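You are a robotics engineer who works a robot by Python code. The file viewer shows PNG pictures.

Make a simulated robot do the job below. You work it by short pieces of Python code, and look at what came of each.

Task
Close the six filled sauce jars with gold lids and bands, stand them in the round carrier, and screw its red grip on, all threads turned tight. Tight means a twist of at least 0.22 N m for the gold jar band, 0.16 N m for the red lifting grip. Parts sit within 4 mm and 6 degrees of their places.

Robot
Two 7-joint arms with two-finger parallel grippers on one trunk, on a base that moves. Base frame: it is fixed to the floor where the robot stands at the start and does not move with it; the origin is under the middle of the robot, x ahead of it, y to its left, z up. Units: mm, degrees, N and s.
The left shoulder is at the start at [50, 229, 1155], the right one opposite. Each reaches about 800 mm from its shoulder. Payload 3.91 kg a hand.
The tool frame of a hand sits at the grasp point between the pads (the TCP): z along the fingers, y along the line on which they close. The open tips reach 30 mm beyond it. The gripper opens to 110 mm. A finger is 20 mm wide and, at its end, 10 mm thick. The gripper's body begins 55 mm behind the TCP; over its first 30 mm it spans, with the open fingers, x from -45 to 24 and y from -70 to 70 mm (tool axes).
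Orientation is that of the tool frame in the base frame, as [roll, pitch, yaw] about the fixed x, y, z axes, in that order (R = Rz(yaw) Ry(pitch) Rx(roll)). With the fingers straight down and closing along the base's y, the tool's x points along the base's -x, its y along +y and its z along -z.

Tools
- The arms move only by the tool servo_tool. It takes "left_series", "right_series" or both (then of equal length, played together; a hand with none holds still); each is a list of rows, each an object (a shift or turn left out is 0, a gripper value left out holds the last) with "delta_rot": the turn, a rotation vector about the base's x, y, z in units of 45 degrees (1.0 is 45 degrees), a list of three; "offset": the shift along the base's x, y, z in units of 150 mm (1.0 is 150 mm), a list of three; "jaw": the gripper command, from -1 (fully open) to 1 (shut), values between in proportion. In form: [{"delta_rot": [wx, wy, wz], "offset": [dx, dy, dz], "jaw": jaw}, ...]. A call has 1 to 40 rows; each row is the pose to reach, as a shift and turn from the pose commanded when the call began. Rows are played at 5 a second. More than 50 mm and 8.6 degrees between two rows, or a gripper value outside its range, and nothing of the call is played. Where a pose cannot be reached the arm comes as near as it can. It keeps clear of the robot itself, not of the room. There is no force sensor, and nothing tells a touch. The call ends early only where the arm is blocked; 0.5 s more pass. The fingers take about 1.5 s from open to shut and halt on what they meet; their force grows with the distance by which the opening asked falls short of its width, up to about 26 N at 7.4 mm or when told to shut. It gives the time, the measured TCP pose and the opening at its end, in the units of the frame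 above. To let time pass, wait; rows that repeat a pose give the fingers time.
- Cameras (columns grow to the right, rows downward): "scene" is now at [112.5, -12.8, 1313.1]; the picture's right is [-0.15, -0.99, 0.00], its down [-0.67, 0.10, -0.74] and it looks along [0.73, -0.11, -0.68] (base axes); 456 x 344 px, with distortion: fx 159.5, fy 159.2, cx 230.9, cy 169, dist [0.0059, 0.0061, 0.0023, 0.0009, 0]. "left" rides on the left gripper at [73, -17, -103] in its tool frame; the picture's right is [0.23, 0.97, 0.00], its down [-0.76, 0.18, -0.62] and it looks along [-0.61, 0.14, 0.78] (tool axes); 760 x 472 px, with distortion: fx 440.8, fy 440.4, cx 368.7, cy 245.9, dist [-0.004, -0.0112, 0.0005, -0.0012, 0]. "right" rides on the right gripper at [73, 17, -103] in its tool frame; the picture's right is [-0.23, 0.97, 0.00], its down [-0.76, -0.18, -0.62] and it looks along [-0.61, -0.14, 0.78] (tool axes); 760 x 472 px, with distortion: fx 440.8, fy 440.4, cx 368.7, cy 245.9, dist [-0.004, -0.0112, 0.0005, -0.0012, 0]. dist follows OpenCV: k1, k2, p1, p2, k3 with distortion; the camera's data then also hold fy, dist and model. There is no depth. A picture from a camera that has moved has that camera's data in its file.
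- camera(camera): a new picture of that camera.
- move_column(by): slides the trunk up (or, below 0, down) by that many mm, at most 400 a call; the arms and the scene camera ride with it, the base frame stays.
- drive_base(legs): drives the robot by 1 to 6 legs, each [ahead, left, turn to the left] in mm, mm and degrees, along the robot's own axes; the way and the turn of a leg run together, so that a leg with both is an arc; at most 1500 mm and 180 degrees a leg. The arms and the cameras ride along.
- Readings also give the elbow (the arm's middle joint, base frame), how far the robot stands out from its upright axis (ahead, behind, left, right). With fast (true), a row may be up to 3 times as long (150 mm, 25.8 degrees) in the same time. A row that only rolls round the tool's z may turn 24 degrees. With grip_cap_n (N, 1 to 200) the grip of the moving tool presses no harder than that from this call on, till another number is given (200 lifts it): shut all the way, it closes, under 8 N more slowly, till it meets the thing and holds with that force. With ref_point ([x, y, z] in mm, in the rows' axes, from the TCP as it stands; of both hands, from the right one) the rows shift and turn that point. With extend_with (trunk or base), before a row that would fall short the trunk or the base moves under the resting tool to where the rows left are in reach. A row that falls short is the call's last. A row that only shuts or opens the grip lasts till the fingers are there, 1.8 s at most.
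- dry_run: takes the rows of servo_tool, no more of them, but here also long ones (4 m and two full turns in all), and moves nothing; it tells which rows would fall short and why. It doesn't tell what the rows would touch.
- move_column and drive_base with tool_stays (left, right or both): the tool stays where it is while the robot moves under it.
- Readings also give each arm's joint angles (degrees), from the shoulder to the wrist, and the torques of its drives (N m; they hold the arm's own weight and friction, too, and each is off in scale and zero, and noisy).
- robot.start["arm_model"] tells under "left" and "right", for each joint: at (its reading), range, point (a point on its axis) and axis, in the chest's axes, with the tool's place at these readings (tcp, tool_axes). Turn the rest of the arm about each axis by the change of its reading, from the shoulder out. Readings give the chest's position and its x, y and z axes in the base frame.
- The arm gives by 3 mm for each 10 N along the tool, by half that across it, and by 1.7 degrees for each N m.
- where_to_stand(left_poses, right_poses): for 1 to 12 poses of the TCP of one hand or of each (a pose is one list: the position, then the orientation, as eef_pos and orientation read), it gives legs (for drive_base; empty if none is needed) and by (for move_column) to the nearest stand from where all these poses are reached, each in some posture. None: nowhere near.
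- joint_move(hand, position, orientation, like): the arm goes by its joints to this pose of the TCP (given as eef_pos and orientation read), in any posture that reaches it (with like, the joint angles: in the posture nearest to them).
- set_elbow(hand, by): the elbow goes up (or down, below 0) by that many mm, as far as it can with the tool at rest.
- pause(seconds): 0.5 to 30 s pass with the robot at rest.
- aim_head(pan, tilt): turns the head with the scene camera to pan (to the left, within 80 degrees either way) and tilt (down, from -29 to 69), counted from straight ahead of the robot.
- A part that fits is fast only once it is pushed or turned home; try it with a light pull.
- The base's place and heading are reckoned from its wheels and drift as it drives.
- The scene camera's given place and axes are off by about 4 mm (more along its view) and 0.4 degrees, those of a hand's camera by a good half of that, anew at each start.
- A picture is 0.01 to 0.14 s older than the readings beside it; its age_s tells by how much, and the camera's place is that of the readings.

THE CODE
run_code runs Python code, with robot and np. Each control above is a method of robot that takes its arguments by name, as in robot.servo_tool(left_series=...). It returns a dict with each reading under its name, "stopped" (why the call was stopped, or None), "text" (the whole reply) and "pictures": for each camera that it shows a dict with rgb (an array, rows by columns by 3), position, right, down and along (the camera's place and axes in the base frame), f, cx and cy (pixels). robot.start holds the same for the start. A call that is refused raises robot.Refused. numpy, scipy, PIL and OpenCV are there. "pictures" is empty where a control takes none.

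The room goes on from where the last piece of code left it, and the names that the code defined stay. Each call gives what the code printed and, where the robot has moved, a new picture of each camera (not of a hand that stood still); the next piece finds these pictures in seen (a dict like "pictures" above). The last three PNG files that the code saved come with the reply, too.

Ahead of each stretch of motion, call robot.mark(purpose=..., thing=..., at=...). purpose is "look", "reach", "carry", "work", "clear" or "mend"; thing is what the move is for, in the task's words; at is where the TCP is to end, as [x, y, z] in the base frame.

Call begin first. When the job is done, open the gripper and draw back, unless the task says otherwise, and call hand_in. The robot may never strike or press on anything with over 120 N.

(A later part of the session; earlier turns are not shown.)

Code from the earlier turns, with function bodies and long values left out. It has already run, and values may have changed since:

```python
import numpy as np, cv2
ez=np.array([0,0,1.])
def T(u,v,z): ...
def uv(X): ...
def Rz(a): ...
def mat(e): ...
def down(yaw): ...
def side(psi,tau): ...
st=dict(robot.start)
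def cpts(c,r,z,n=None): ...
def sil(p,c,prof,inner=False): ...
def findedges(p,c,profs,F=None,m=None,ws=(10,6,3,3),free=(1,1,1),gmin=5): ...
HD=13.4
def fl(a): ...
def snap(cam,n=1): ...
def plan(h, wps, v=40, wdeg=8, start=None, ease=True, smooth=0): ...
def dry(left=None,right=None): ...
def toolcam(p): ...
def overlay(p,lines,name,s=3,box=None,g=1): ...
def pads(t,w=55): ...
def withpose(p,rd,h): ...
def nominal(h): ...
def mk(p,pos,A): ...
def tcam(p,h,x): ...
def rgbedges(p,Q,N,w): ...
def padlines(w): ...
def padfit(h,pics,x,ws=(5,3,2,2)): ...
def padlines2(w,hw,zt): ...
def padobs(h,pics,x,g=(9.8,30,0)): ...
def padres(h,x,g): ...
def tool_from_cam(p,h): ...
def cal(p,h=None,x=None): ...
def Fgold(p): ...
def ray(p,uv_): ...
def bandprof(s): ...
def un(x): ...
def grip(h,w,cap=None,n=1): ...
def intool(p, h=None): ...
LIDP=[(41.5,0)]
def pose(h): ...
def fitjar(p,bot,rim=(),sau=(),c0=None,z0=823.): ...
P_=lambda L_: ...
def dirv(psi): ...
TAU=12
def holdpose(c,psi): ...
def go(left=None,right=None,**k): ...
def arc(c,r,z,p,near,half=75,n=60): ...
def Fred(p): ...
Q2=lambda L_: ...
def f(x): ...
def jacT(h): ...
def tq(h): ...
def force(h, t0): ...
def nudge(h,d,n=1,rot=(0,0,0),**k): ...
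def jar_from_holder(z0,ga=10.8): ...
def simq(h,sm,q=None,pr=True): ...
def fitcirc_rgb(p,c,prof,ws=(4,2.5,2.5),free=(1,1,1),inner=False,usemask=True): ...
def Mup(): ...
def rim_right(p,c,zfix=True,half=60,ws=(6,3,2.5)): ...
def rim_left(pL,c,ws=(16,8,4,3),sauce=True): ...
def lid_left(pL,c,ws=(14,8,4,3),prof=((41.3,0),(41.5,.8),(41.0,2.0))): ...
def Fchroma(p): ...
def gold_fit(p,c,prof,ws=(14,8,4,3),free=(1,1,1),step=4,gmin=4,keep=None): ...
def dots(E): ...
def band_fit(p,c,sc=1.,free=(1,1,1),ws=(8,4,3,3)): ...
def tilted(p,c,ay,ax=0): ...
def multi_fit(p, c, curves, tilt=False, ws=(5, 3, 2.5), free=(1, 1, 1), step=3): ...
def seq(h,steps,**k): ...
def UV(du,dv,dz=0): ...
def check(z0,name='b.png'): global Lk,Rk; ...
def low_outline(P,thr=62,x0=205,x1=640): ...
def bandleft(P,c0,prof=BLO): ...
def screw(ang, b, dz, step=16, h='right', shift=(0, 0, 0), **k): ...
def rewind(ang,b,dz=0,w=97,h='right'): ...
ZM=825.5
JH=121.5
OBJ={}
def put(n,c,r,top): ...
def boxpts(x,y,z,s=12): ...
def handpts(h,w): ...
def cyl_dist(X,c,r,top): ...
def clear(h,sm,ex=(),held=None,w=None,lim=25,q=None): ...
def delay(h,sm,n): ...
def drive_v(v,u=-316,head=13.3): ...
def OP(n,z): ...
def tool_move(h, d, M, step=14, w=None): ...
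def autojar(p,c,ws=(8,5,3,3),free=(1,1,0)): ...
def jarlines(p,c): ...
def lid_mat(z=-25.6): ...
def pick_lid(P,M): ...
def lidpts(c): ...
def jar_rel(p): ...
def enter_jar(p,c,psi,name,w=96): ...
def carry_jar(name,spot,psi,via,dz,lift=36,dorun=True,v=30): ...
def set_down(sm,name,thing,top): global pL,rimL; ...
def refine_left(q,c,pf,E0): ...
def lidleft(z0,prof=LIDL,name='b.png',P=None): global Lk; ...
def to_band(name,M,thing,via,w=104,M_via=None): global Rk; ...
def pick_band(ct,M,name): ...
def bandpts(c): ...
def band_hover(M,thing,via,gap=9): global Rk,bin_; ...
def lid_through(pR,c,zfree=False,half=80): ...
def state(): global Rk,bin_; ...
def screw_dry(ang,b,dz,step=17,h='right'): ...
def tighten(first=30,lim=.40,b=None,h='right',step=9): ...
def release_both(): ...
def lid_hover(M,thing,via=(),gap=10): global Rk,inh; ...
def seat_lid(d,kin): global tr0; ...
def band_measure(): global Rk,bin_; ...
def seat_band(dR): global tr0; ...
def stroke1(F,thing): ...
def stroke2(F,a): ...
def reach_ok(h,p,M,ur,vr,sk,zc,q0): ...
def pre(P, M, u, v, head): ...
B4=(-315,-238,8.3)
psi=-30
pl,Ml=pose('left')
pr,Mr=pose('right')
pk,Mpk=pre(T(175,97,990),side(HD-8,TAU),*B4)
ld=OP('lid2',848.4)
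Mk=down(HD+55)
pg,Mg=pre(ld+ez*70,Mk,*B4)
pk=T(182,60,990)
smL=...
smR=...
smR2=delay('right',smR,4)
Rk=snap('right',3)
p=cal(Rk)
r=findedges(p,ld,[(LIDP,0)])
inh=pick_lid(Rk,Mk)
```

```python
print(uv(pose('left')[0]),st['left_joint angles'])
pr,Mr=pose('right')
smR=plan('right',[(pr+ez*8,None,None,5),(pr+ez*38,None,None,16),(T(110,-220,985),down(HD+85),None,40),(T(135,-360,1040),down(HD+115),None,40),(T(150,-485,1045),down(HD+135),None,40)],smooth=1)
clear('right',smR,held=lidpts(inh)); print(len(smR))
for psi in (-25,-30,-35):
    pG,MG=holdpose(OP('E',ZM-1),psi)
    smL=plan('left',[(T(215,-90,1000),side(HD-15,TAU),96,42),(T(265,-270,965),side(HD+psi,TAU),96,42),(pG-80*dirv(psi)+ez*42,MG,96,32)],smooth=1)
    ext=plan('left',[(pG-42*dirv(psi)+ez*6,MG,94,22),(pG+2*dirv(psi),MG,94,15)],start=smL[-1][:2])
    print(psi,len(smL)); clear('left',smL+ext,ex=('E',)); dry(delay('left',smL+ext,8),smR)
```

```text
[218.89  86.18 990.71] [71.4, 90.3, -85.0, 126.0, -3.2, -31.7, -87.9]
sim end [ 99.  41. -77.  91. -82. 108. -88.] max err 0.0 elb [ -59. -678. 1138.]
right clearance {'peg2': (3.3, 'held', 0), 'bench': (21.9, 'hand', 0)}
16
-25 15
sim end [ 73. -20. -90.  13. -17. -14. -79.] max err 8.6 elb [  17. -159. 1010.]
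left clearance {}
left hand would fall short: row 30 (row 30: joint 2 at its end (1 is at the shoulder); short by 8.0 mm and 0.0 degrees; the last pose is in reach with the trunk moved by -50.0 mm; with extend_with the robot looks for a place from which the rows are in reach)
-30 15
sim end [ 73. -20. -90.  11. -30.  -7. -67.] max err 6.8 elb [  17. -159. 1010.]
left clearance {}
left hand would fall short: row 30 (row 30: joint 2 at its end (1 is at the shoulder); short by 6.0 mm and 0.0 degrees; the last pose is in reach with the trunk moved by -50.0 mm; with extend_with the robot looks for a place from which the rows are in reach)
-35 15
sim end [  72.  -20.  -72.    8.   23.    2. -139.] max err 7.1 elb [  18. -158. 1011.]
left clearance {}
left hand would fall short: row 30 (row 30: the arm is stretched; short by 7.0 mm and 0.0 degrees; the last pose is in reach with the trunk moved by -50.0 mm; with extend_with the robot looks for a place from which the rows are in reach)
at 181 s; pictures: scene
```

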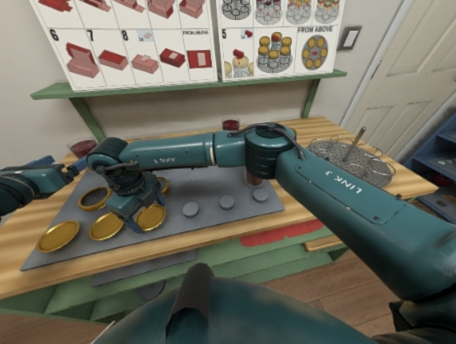

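```python
x,y,h=st['robot x, y, heading']; ub,vb=uv([x,y,0])[:2]; B4b=(ub,vb-38,h); print(B4b)
psi=-24; pG,MG=holdpose(OP('E',ZM-1),psi); pp,Mp=pre(pG-80*dirv(psi)+ez*42,MG,*B4b)
smL=plan('left',[(T(215,-90,1000),side(HD-15,TAU),96,42),(T(270,-250,965),side(HD+psi,TAU),96,42),(pp,Mp,96,32)],smooth=1)
smR=plan('right',[(pr+ez*8,None,None,5),(pr+ez*38,None,None,16),(T(110,-220,985),down(HD+85),None,40),(T(135,-360,1040),down(HD+115),None,40),(T(150,-470,1045),down(HD+135),None,40)],smooth=1)
smL2=delay('left',smL,8); clear('left',smL); 
print([round(np.linalg.norm(smR[min(i,len(smR)-1)][0]-smL2[min(i,len(smL2)-1)][0])) for i in range(len(smL2))])
robot.mark(purpose='reach',thing='open sauce jar (gold lid waits in the right hand)',at=fl(pG))
go(smL2,smR); drive_v(B4b[1],u=B4b[0],head=B4b[2])
p=cal(snap('left',3)); c,e=autojar(p,OP('E',ZM)); print(uv(c),e); c,e=autojar(p,c,free=(1,1,1)); print(uv(c),e)
overlay(p,jarlines(p,c),'b.png',1.5,None,.8)
```

```text
(np.float64(-309.4747466337487), np.float64(-269.5609641670112), 8.6)
sim end [ 73.  11. -88.  74.  -4. -44. -94.] max err 0.0 elb [  54.    3. 1005.]
left clearance {}
[245, 243, 238, 236, 243, 263, 288, 316, 328, 328, 321, 314, 311, 311, 308, 294, 271, 259, 256, 257, 261, 264]
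left at [ 350.5 -341.3  929.9] err [-1.2  0.5 -1.6] [ 0.2 -0.  -0. ] open 96.4 q [71.7, 11.1, -86.4, 74.0, -5.2, -44.1, -95.4] tq [14.46, 0.57, 7.58, 4.26, -0.59, -0.08, -0.03] elb [  53.    5. 1000.]
right at [ 149.2 -466.6 1041.2] err [-1.5  3.1 -3.8] [-0.1 -0.2 -0.2] open 82.2 q [103.1, 40.0, -83.8, 91.7, -79.4, 104.1, -86.2] tq [14.14, -0.18, 5.51, -1.01, 0.04, -0.02, -0.02] elb [ -57. -669. 1156.]
base [-315.6 -273.3] 8.4 chest [202.6, -234.2, 1096.0]
[ 432.14 -413.8   825.5 ] [(60, -0.19), (58, 0.01), (117, -1.16)]
[ 434.58 -415.06  824.24] [(60, 0.18), (57, 0.48), (116, -0.17)]
at 187 s; pictures: scene, right, left, b.png
```

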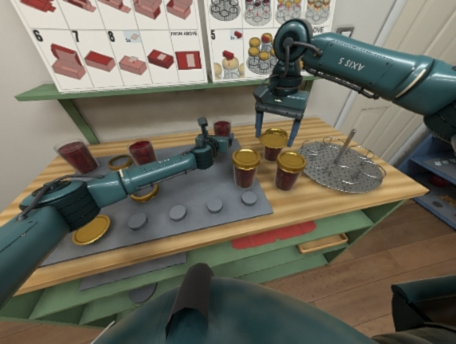

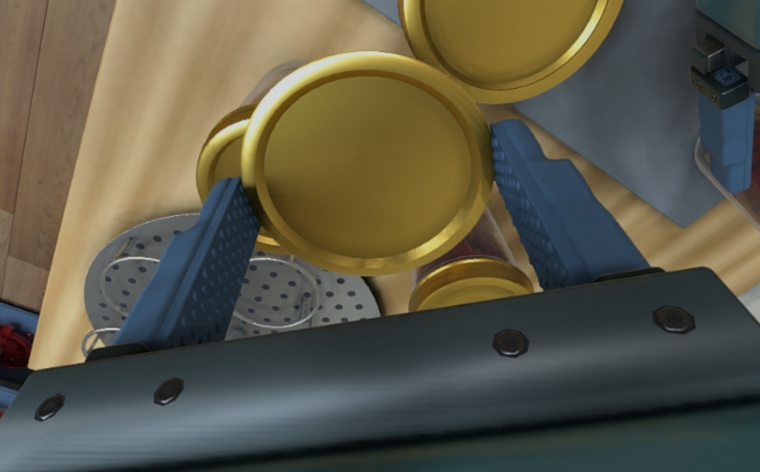

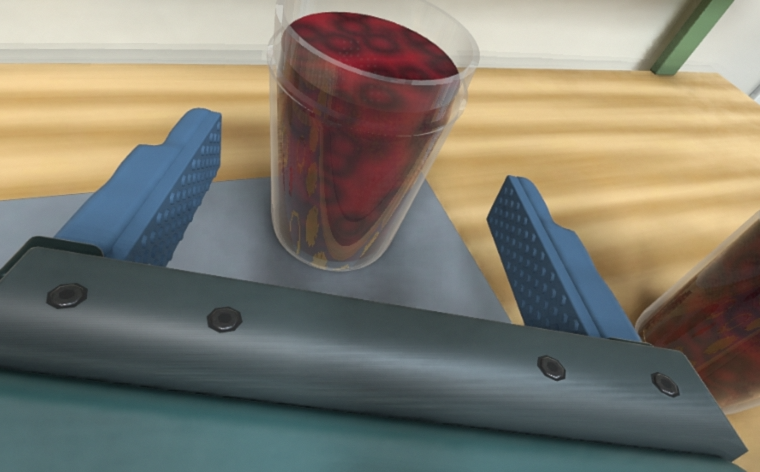

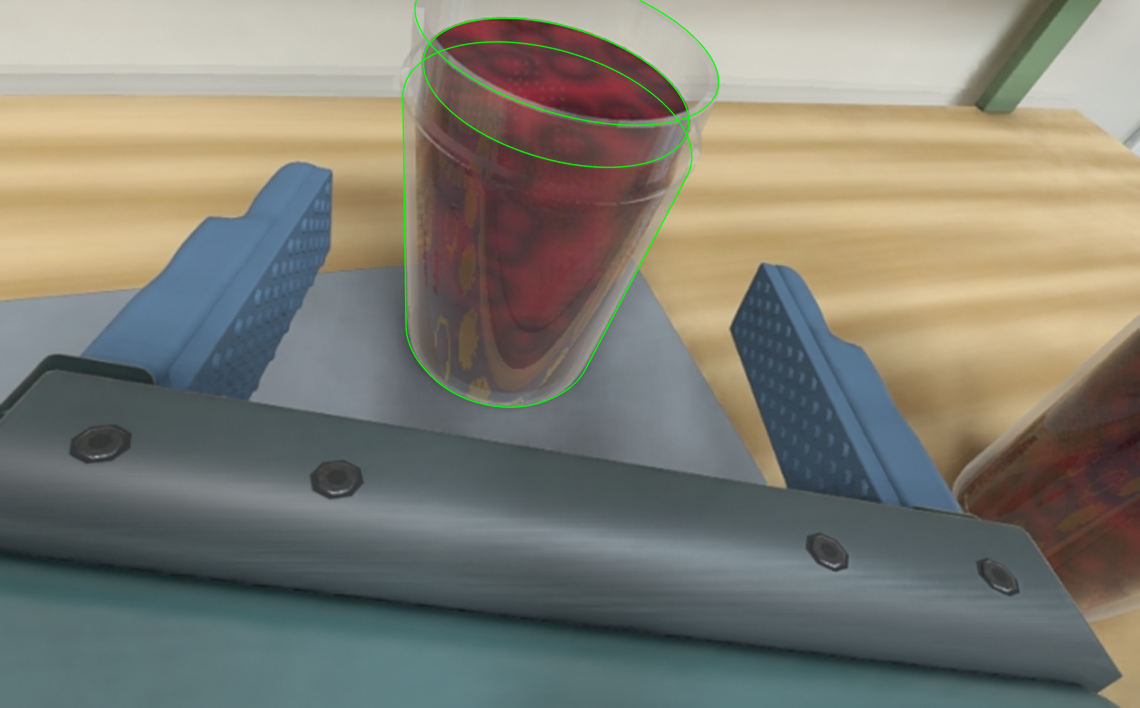

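```python
put('E',c,44,948)
robot.mark(purpose='reach',thing='open sauce jar',at=fl(holdpose(c,psi)[0]))
rl=enter_jar(p,c-2*dirv(psi)+ez*2,psi,'E',w=94)
```

```text
sim end [ 71.  -7. -85.  33. -14. -22. -88.] max err 0.0 elb [  39. -136.  997.]
left clearance {}
left at [ 423.6 -409.2  890.8] err [-0.6  0.9 -0.1] [ 0.1 -0.1  0. ] open 94.3 q [70.6, -7.7, -84.6, 32.6, -14.6, -21.9, -88.0] tq [15.98, -1.16, 4.28, 4.14, -0.3, -0.12, -0.06] elb [  38. -137.  997.]
rim rel. TCP (along, left, up) [ 9.03 -1.31 57.34] (49, 38, 0.05)
at 190 s; pictures: scene, left
```

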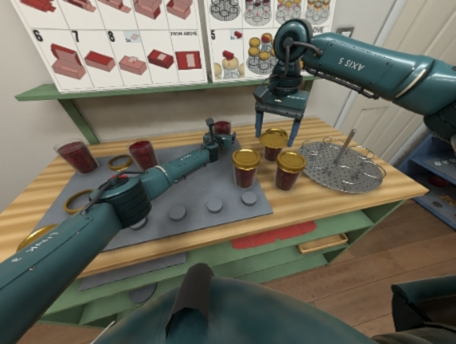

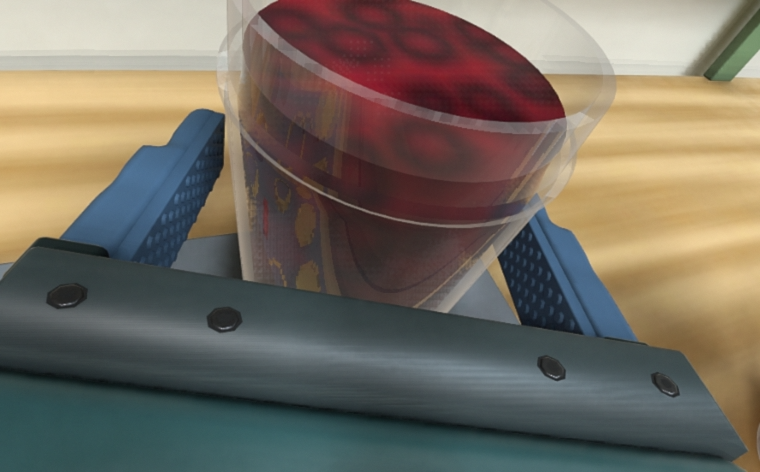

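```python
grip('left',0,200)
B4c=(-316,-192,13.4)
def post(P,M,u,v,head):
    x,y,h=st['robot x, y, heading']; A=Rz(head-h); return T(u,v,0)+A@(P-np.array([x,y,0])),A@M
p0,M0=pose('left'); pe=p0+ez*34-dirv(psi)*35
print('after drive',uv(post(pe,M0,*B4c)[0]),uv(post(pose('right')[0],M0,*B4c)[0]),uv(post(np.array(st['left_elbow']),M0,*B4c)[0]))
q=cal(snap('left',2)); print(jar_rel(q)[1:])
```

```text
left opening 79.0 tq [16.09, -0.68, 4.48, 3.9, -0.26, -0.19, -0.06]
after drive [ 399.31 -252.97  924.76] [ 166.96 -384.91 1041.45] [ 23.9  -25.27 996.9 ]
(array([ 8.67, -0.35, 57.47]), (48, 38, 0.11))
at 191 s; pictures: scene, left
```

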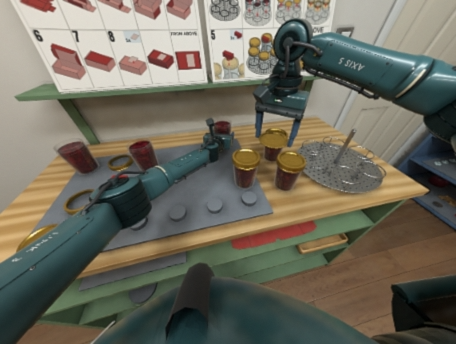

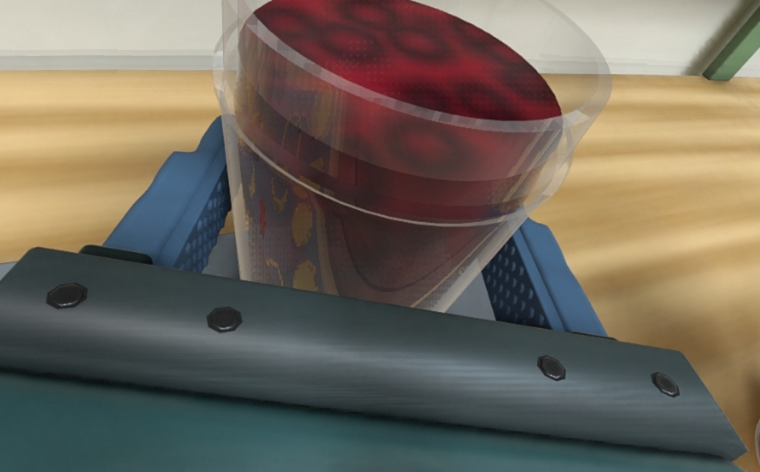

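```python
z0L=p0[2]; pe=np.r_[T(370,-398,0)[:2],p0[2]+34]
base=jar_rel(q)[0]-q['tcp_c']-ez*JH; held=np.vstack([cpts(base,r_,base[2]+z,20) for r_,z in ((37,0),(40,50),(44,100),(41,JH))])@M0
sm=plan('left',[(p0+ez*24-dirv(psi)*4,None,None,12),(pe,None,None,22)],smooth=1)
x,y,h=st['robot x, y, heading']; b0=np.r_[uv([x,y,0])[:2],h]
sw=[post(pe,M0,*(b0+(np.array(B4c)-b0)*t))+(None,) for t in np.linspace(0,1,8)]
bst=clear('left',sm+sw,ex=('E',),held=held,lim=45)
if min(v[0] for k,v in bst.items() if k!='bench')>20:
    robot.mark(purpose='carry',thing='open sauce jar',at=fl(T(167,-305,z0L)))
    go(left=sm); drive_v(B4c[1],u=B4c[0],head=B4c[2]); print(uv(pose('left')[0]),uv(pose('right')[0]))
```

```text
sim end [ 71.  28. -85.  82.  -6. -40. -94.] max err 0.0 elb [  35.   51. 1004.]
left clearance {'D': (27.1, 'forearm', 6), 'bench': (38.4, 'hand', 0), 'B': (29.3, 'hand', 13)}
left at [ 367.4 -396.1  922.6] err [-3.   1.3 -2.1] [0.  0.2 0. ] open 79.0 q [71.7, 6.5, -86.2, 65.7, -5.6, -40.5, -95.2] tq [19.77, -1.09, 9.17, 4.32, -1.4, 0.12, -0.04] elb [ 52. -63. 999.]
base [-315.3 -190.3] 13.3 chest [182.5, -152.5, 1096.9]
[ 376.04 -254.39  922.62] [ 167.19 -382.87 1041.57]
at 194 s; pictures: scene, right, left
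```

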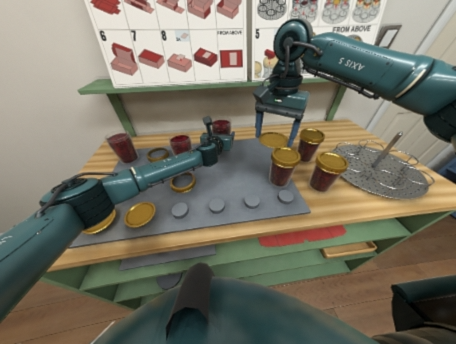

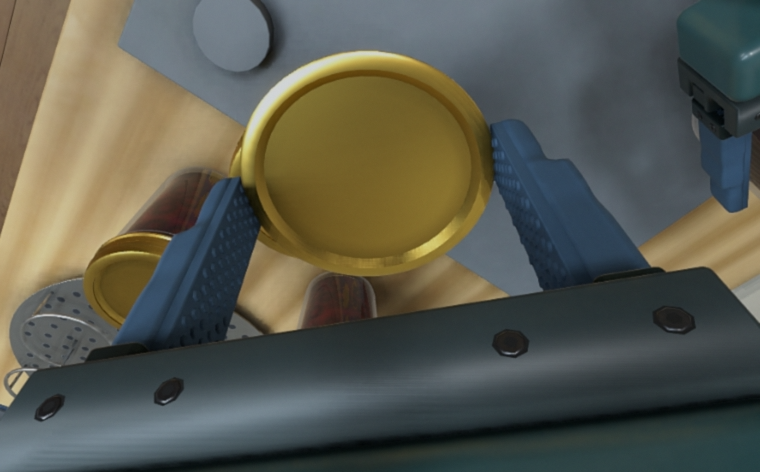

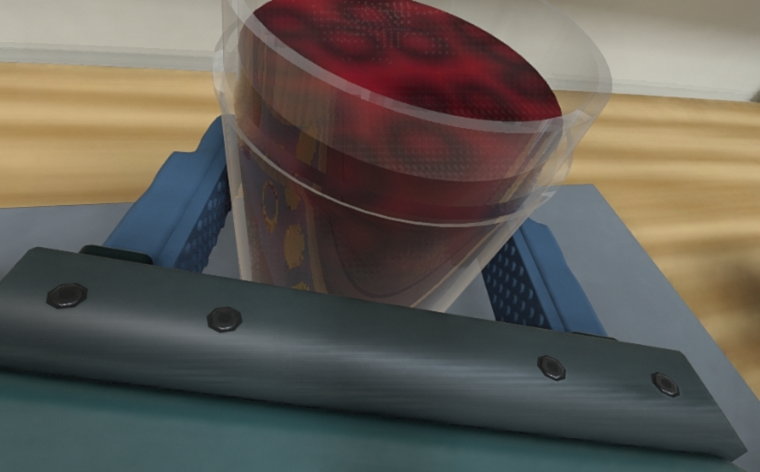

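```python
psi=-30
sm,pe,Me,rl=carry_jar('E',T(175,-306,0),psi,[(270,-275,-26)],z0L-pose('left')[0][2],lift=0)
Lk=set_down(sm,'E','open sauce jar',0)
```

```text
held rim [ 8.94 -0.42 57.38] (49, 38, 0.08)
sim end [ 62.  14. -93. 105. -17. -63. -94.] max err 0.0 elb [  5.  91. 951.]
left clearance {'peg4': (14.3, 'hand', 11), 'peg3': (19.2, 'hand', 11)}
12
left at [ 166.6 -302.1  894.5] err [-0.5 -0.7  2.2] [0.1 0.1 0.2] open 79.0 q [61.5, 13.5, -92.5, 106.0, -16.1, -64.0, -95.0] tq [13.97, -2.16, 9.75, 6.18, -2.0, -0.01, -0.09] elb [  9.  91. 951.]
left at [ 167.1 -301.   892.1] eul [-179.7  -77.8  -16.7] open 79.0 q7 -94.9 tq [13.76, -1.98, 9.96, 6.38, -2.1, 0.13, -0.02]
F [ 0.09  0.43 -0.42]
left at [ 166.7 -301.2  891.1] eul [-179.5  -77.9  -16.8] open 79.0 q7 -94.7 tq [13.88, -2.5, 10.11, 5.96, -1.96, 0.14, -0.04]
F [-1.44  1.73  0.37]
left at [ 166.6 -302.3  890.6] eul [-179.2  -78.   -17.2] open 79.0 q7 -94.6 tq [12.77, -2.34, 9.13, 5.6, -1.61, 0.15, 0.03]
F [-1.26  1.92  2.61]
left at [ 166.6 -302.3  890.6] eul [-179.1  -78.   -17.3] open 79.0 q7 -94.6 tq [10.4, -1.32, 6.87, 5.32, -0.95, 0.19, 0.01]
F [0.78 1.05 6.73]
rim [ 175.07 -307.24  948.17] [ 9.1  -0.54 57.32] (53, 24, 0.09)
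at 199 s; pictures: scene, left
```

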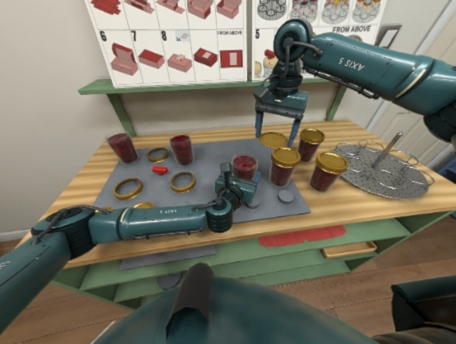

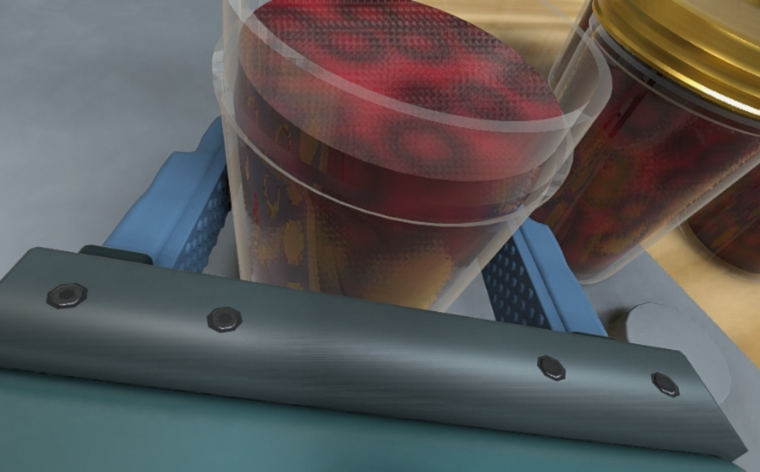

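```python
d,kin=lid_hover(down(HD+150),'gold lid'); print(d,kin)
```

```text
lid in hand [ -0.55   0.06 -26.  ] (311, 0.07)
sim end [ 97.  30. -86.  90. -84.  97. -89.] max err 0.0 elb [  12. -556. 1134.]
right clearance {'E': (2.7, 'hand', 6)}
right at [ 174.6 -306.9  985.7] err [ 0.5 -0.7  0.8] [-0.   0.1 -0.1] open 82.2 q [97.1, 29.7, -85.7, 89.8, -83.7, 97.9, -89.2] tq [15.2, 0.0, 5.77, -0.71, -0.03, -0.05, -0.03] elb [  12. -557. 1134.]
kin lid - rim [ 0.27 -0.77 10.85]
part - rim (uv) [ 0.45 -0.49 10.65] first [-0.07  0.08 10.98] 81 0.09
[ 0.55 -0.37 10.65] [ 0.44 -0.69 10.85]
at 201 s; pictures: scene, right, b.png
```

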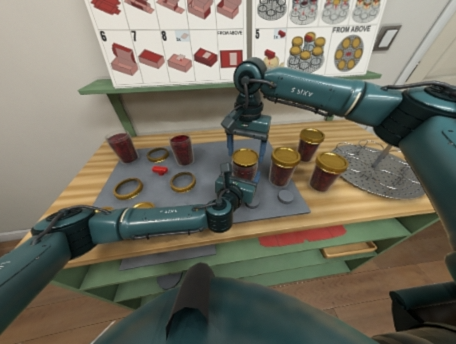

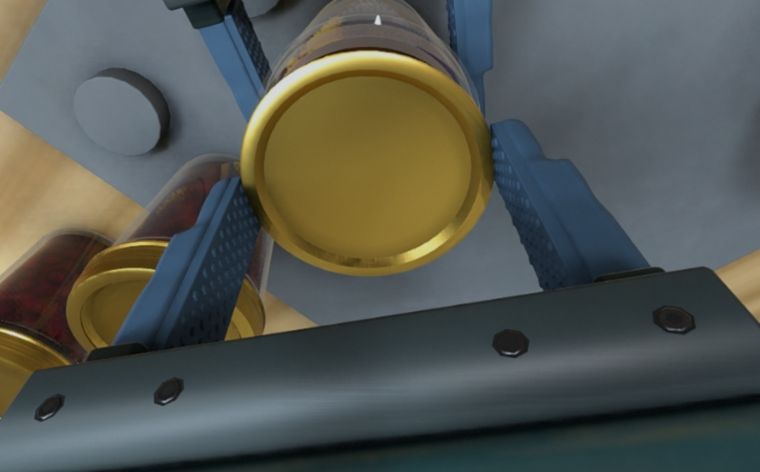

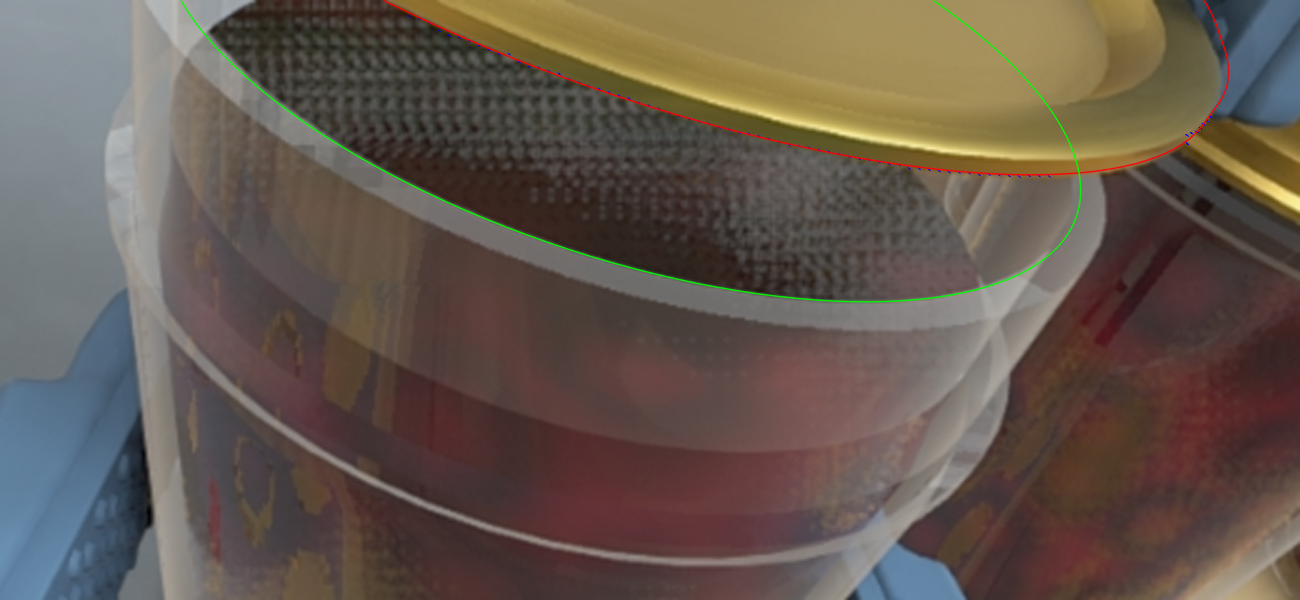

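```python
d=seat_lid(d,kin); print(d)
```

```text
right at [ 173.4 -305.8  978.9] eul [180.   -0.  163.3] open 82.2 tq [14.99, 0.74, 5.71, -0.67, -0.01, 0.05, -0.05]
part - rim (uv) [ 0.08 -1.59  2.3 ] first [ 0.79 -1.71  1.95] 125 0.09
right at [ 173.8 -305.6  976. ] eul [-179.9   -0.   163.4] open 82.2 tq [14.95, -0.29, 5.61, -1.06, -0.28, -0.41, -0.05]
F [-2.4  -1.64  1.16]
part - rim (uv) [ 1.19 -0.89 -0.85] first [ 1.3  -0.6  -0.77] 141 0.14
[ 1.36 -0.59 -0.85]
at 203 s; pictures: scene, right, b.png
```

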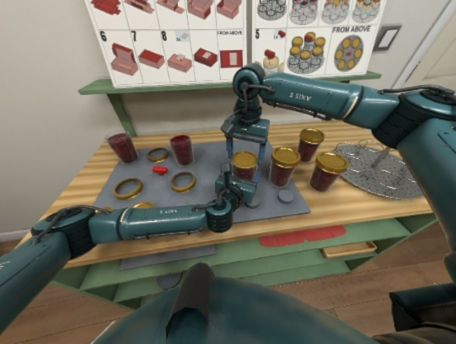

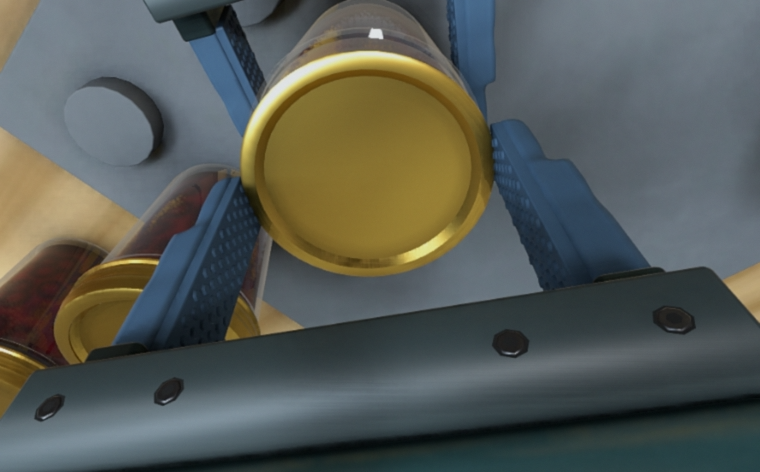

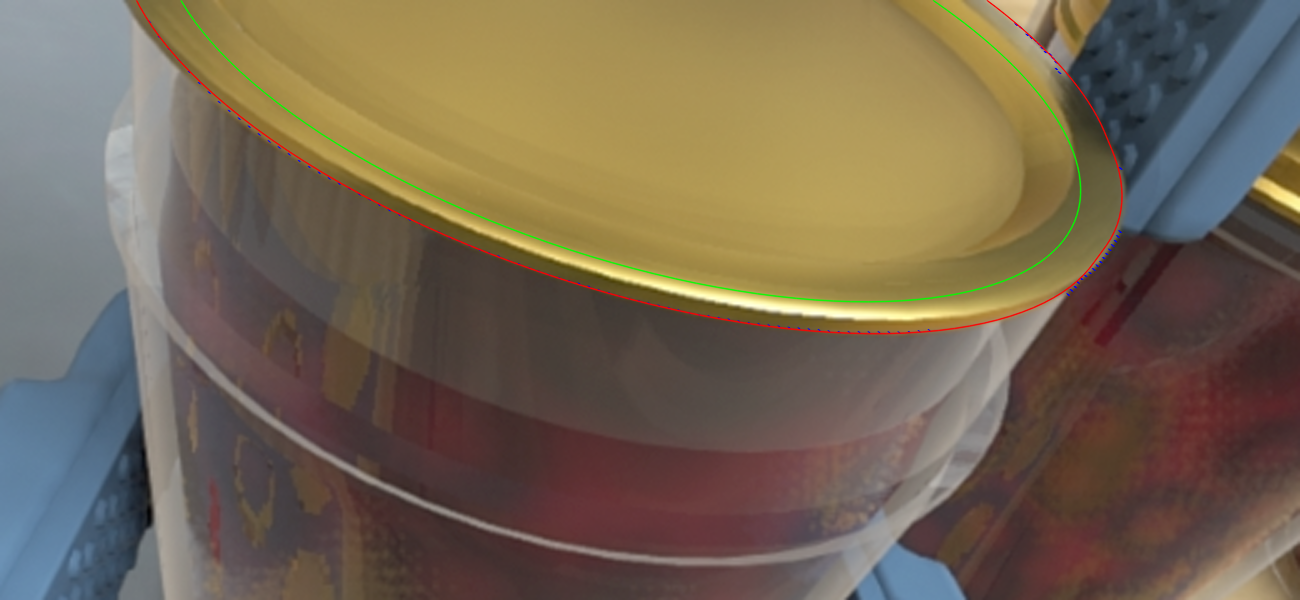

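```python
bd=OP('band1',ZM); p0,M0=pose('right')
for yw in (200,215,225):
    Mb=down(HD+yw); via=[(T(200,-215,1012),down(HD+(150+yw)/2+10),104,36),(T(217,-115,970),Mb,104,36)]
    sm=plan('right',[(p0+ez*38,None,96,18)]+via+[(bd+ez*92,Mb,104,30),(bd+ez*32,Mb,104,15)],smooth=1); print(yw); clear('right',sm,ex=('band1',),lim=40); dry(right=sm)
```

```text
200
sim end [  85.  -14.  -92.   41.  -92.   86. -145.] max err 0.0 elb [  31. -326. 1071.]
right clearance {'D': (34.3, 'hand', 0), 'E': (3.1, 'hand', 0), 'B': (30.7, 'hand', 16), 'bench': (2.0, 'hand', 16)}
every row is in reach
215
sim end [  85.  -14.  -92.   41.  -93.   86. -160.] max err 0.0 elb [  31. -326. 1070.]
right clearance {'D': (34.3, 'hand', 0), 'E': (3.1, 'hand', 0), 'B': (26.6, 'hand', 17), 'bench': (2.0, 'hand', 17)}
every row is in reach
225
sim end [  86.  -13.  -95.   42.  -90.   84. -169.] max err 2.0 elb [  32. -329. 1075.]
right clearance {'D': (34.3, 'hand', 0), 'E': (3.1, 'hand', 0), 'B': (24.5, 'hand', 18), 'bench': (2.0, 'hand', 18)}
every row is in reach
at 203 s; pictures: scene
```

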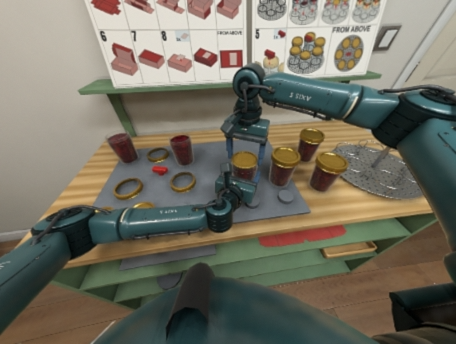

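```python
Mb=down(HD+205); via=[(T(200,-215,1012),down(HD+185),104,36),(T(217,-115,970),Mb,104,36)]
dlid,ct=to_band('band1',Mb,'gold jar band',via); print(dlid,ct)
```

```text
right opening 96.1 tq [15.38, 0.11, 5.79, -0.74, 0.07, 0.06, -0.04]
part - rim (uv) [ 0.77 -1.64 -1.3 ] first [ 0.45 -0.26 -0.52] 194 0.2
sim end [  91.  -13.  -89.   42.  -90.   91. -149.] max err 0.0 elb [  33. -329. 1102.]
right clearance {'E': (1.2, 'hand', 0)}
right at [217.2 -93.7 916.4] err [-1.6 -1.1 -1.1] [ 0.2 -0.2  0.1] open 104.2 q [90.7, -12.7, -88.9, 43.7, -90.3, 90.9, -148.7] tq [16.6, 1.13, 3.81, 0.24, -0.07, -0.07, 0.04] elb [  34. -331. 1100.]
band [218.67 -95.64 827.38] (572, 0.21)
in tool [ -0.54   2.31 -90.07] (572, 0.18)
[ 1.13 -1.41 -1.3 ] [ -0.54   2.31 -90.07]
at 206 s; pictures: scene, right, b.png
```

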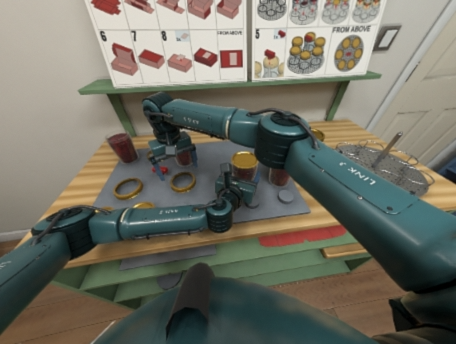

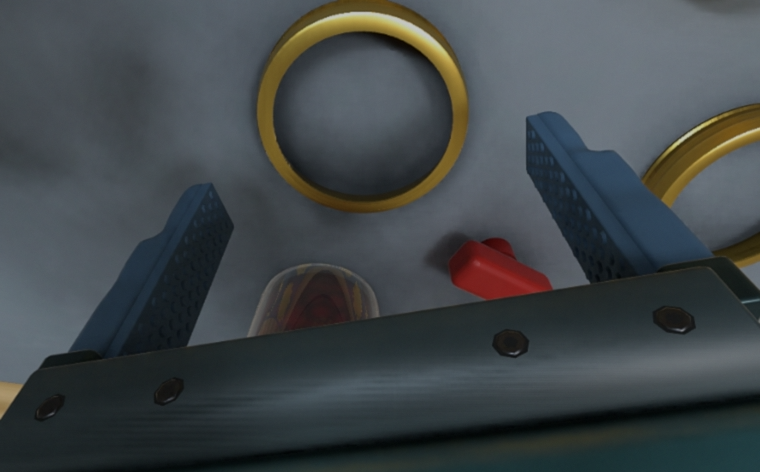

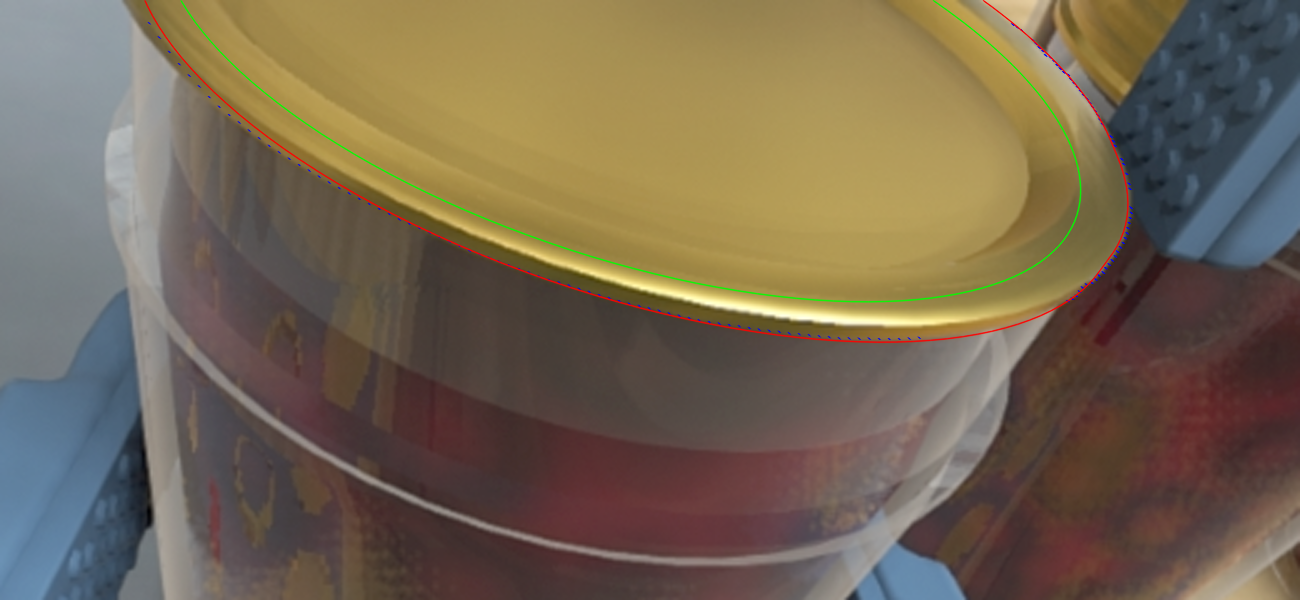

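```python
print(lidleft(0))
bin_=pick_band(ct,Mb,'band1')
```

```text
part - rim (uv) [ 0.93 -2.19 -1.52] first [ 0.37 -0.16 -0.36] 213 0.18
[ 1.41 -1.92 -1.52]
right at [219.2 -96.  861.3] err [ 0.4 -0.5  2.6] [0.2 0.3 0.1] open 104.2 q [85.3, -13.1, -91.6, 41.9, -92.3, 86.2, -150.1] tq [16.75, -0.27, 3.48, -0.03, -0.03, -0.01, -0.03] elb [  32. -330. 1072.]
at grip height [ -0.14  -1.11 -33.25] (767, 0.16)
right opening 87.9 tq [16.64, -0.45, 3.74, 0.09, 0.02, 0.02, -0.02]
held [  0.15   0.37 -33.02] (720, 0.16)
at 209 s; pictures: scene, right, b.png
```

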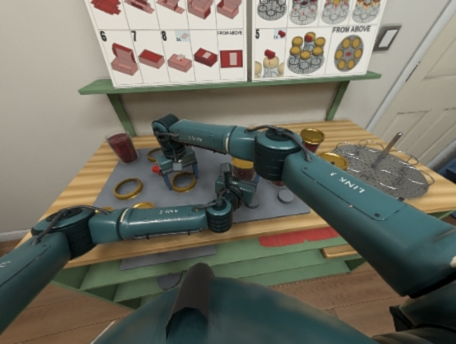

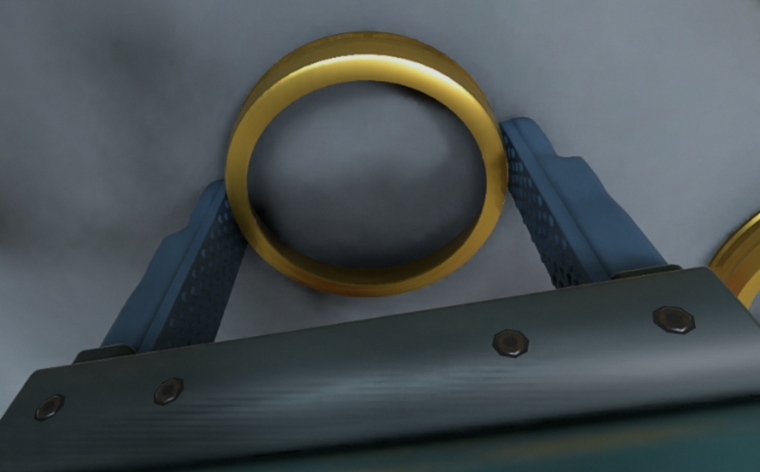

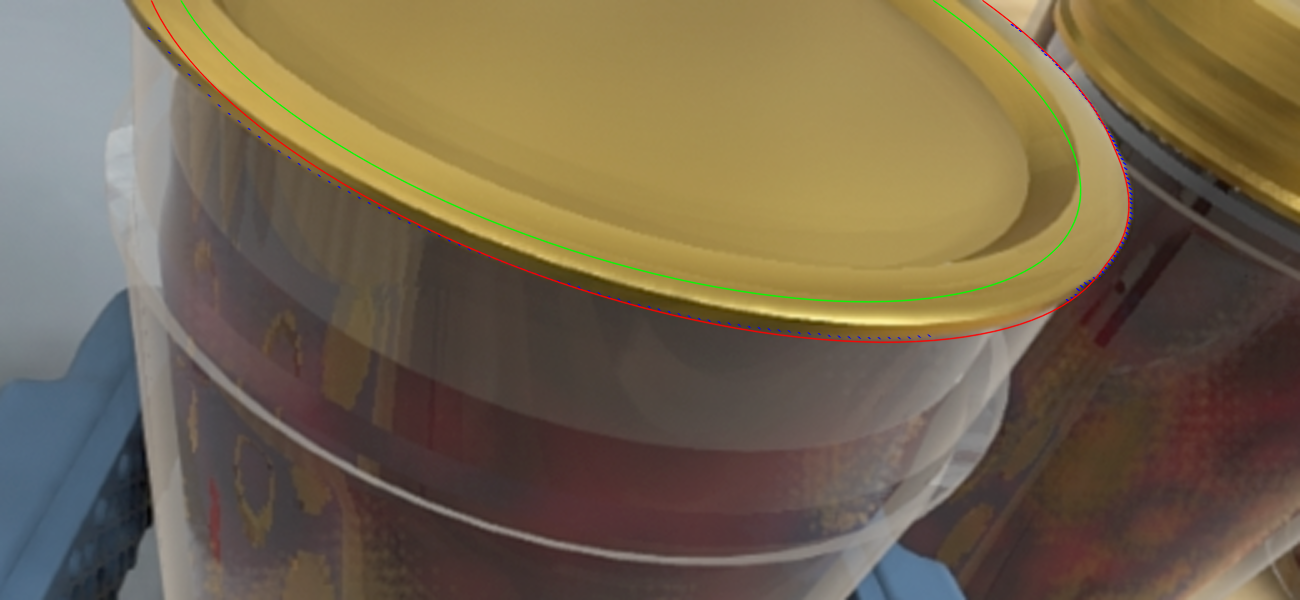

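```python
dR=band_hover(down(HD+225),'gold jar band',[(T(215,-125,975),down(HD+212),None,34),(T(195,-220,1015),down(HD+220),None,34)],gap=6); print(dR)
```

```text
sim end [  96.   29.  -83.   90.  -85.  100. -164.] max err 0.0 elb [  14. -555. 1127.]
right clearance {'bench': (7.4, 'hand', 0), 'E': (3.8, 'held', 15)}
right at [ 176.2 -304.5  988.1] err [ 1.2  1.9 -0.9] [-0.  -0.3 -0.4] open 87.9 q [95.5, 29.1, -82.9, 89.5, -85.5, 99.7, -163.6] tq [14.93, 0.38, 5.55, -0.55, -0.11, -0.05, 0.0] elb [  13. -552. 1125.]
band in hand [  0.31   0.25 -33.     0.1 ] (493, 0.12)
lid through band [  1.62  -1.75 -40.15] (90, 0.03) fixed z [  2.32  -1.52 -39.19] kin [  2.5    0.23 -39.19]
band - lid (uv) [ 2.31 -0.5   7.16]
[2.36 0.05 7.16]
at 213 s; pictures: scene, right, a.png
```

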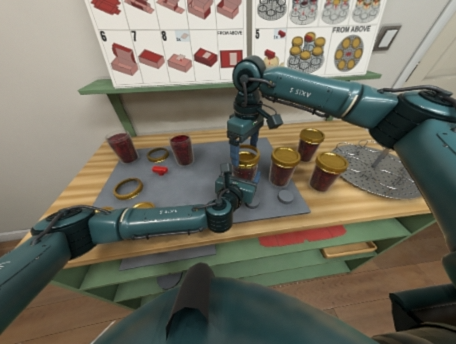

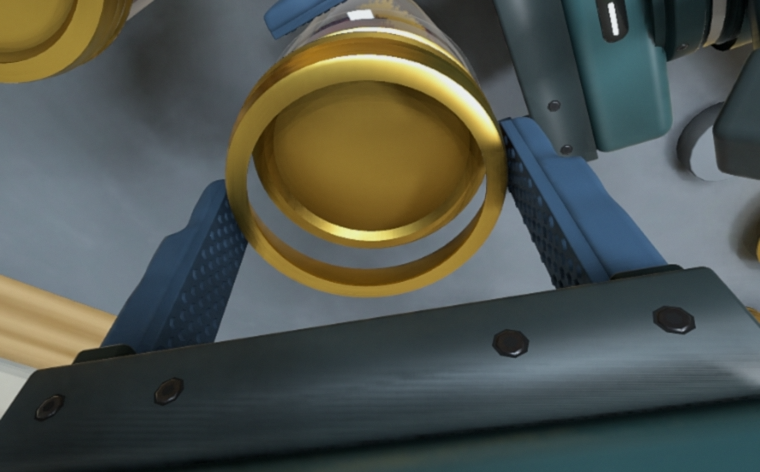

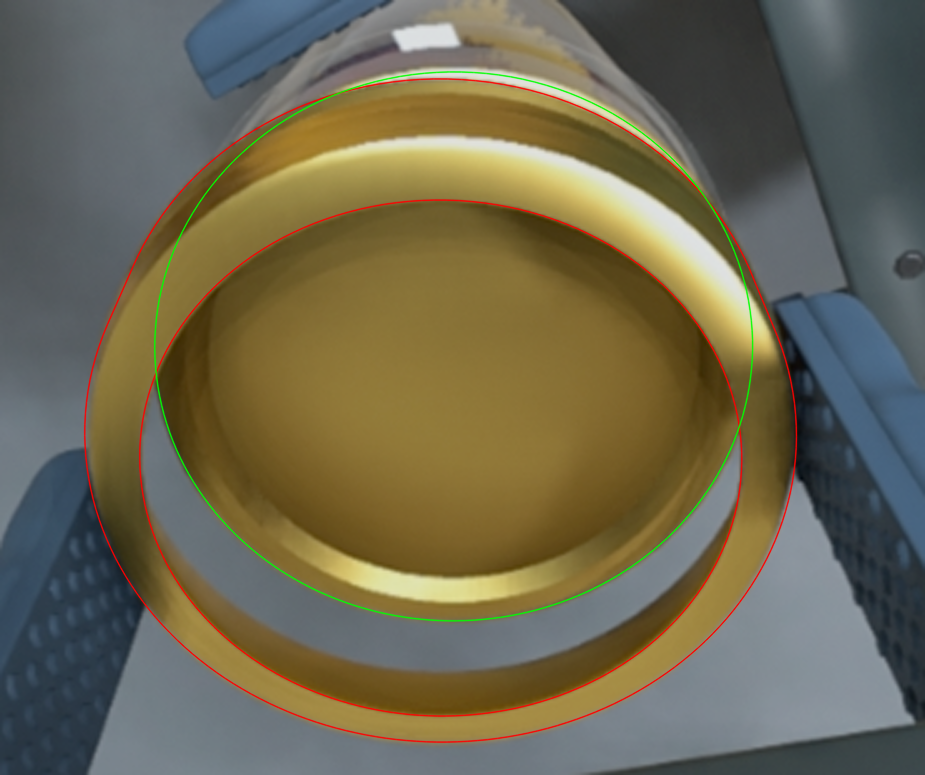

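```python
F=seat_band(dR)
```

```text
right at [ 173.2 -304.7  971.3] eul [-179.9    0.1 -121.5] open 88.3 tq [13.39, 0.51, 4.71, 0.15, -0.1, -0.2, 0.0]
F [-0.02 -0.75  3.25]
band in hand [  0.46   0.19 -33.34  -0.17] (494, 0.1) | bottom - rim: left cam [-9.4] 0.11 kin -9.4
at 214 s; pictures: scene, right, b.png
```

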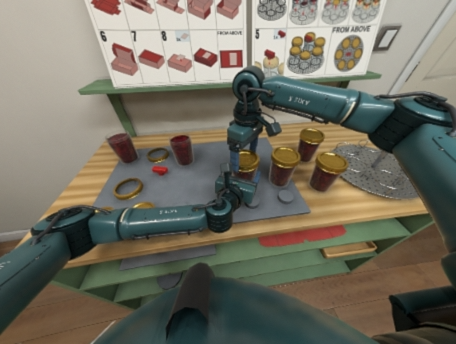

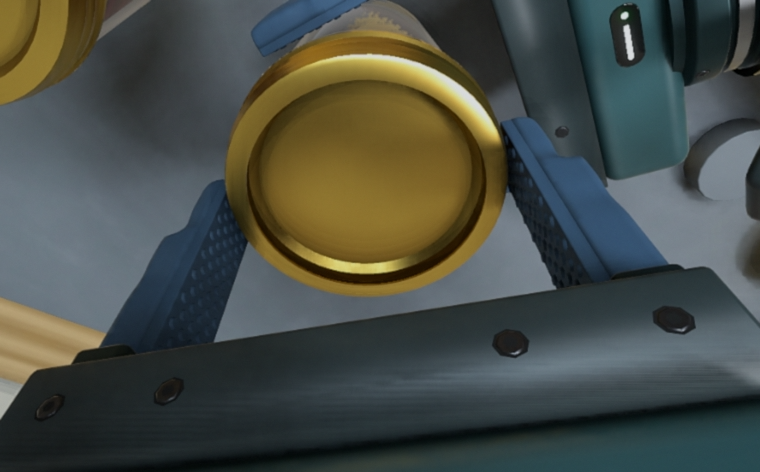

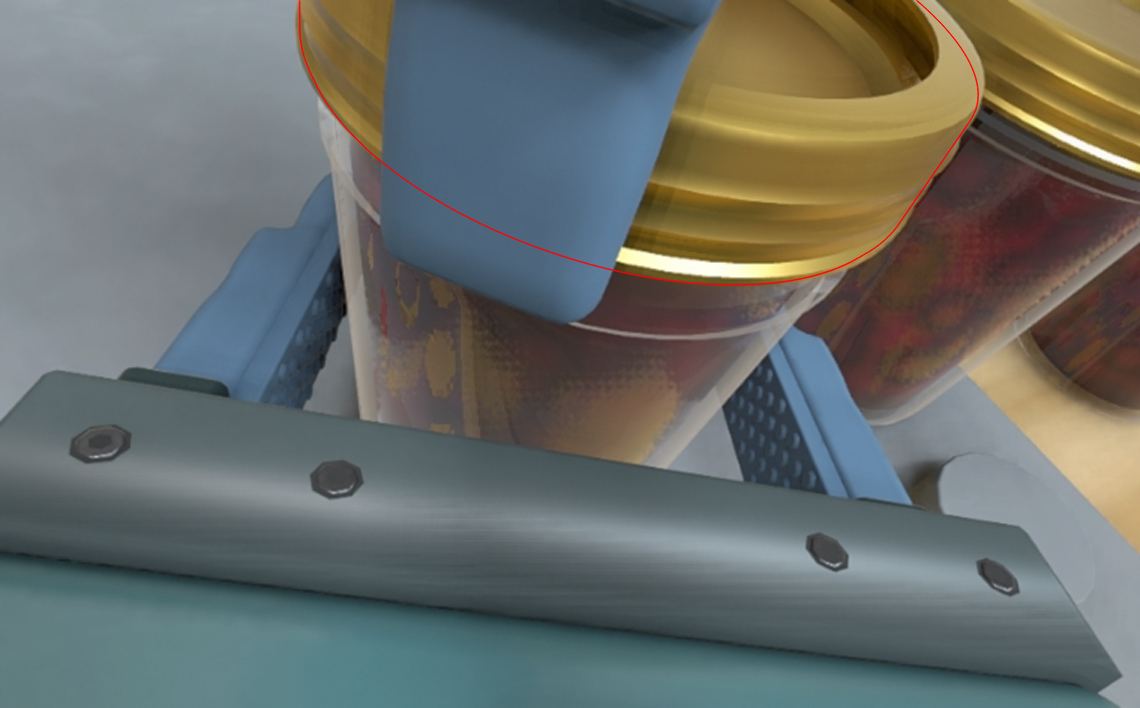

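```python
F,a=stroke1(F,'gold jar band'); print(a)
```

```text
right at [ 172.1 -302.8  965.5] eul [-179.8    0.   -84.1] open 88.3 q7 158.5 tq [14.27, -0.44, 4.51, -0.81, 0.3, 0.16, 0.05] | other tq [9.48, -0.82, 5.85, 5.08, -0.1, 0.19, 0.06]
F [1.87 0.13 1.89]
band in hand [  0.43   0.18 -33.04   0.01] (493, 0.1) | bottom - rim: left cam [-14.6] 0.08 kin -14.9
322
at 218 s; pictures: scene, right, b.png
```

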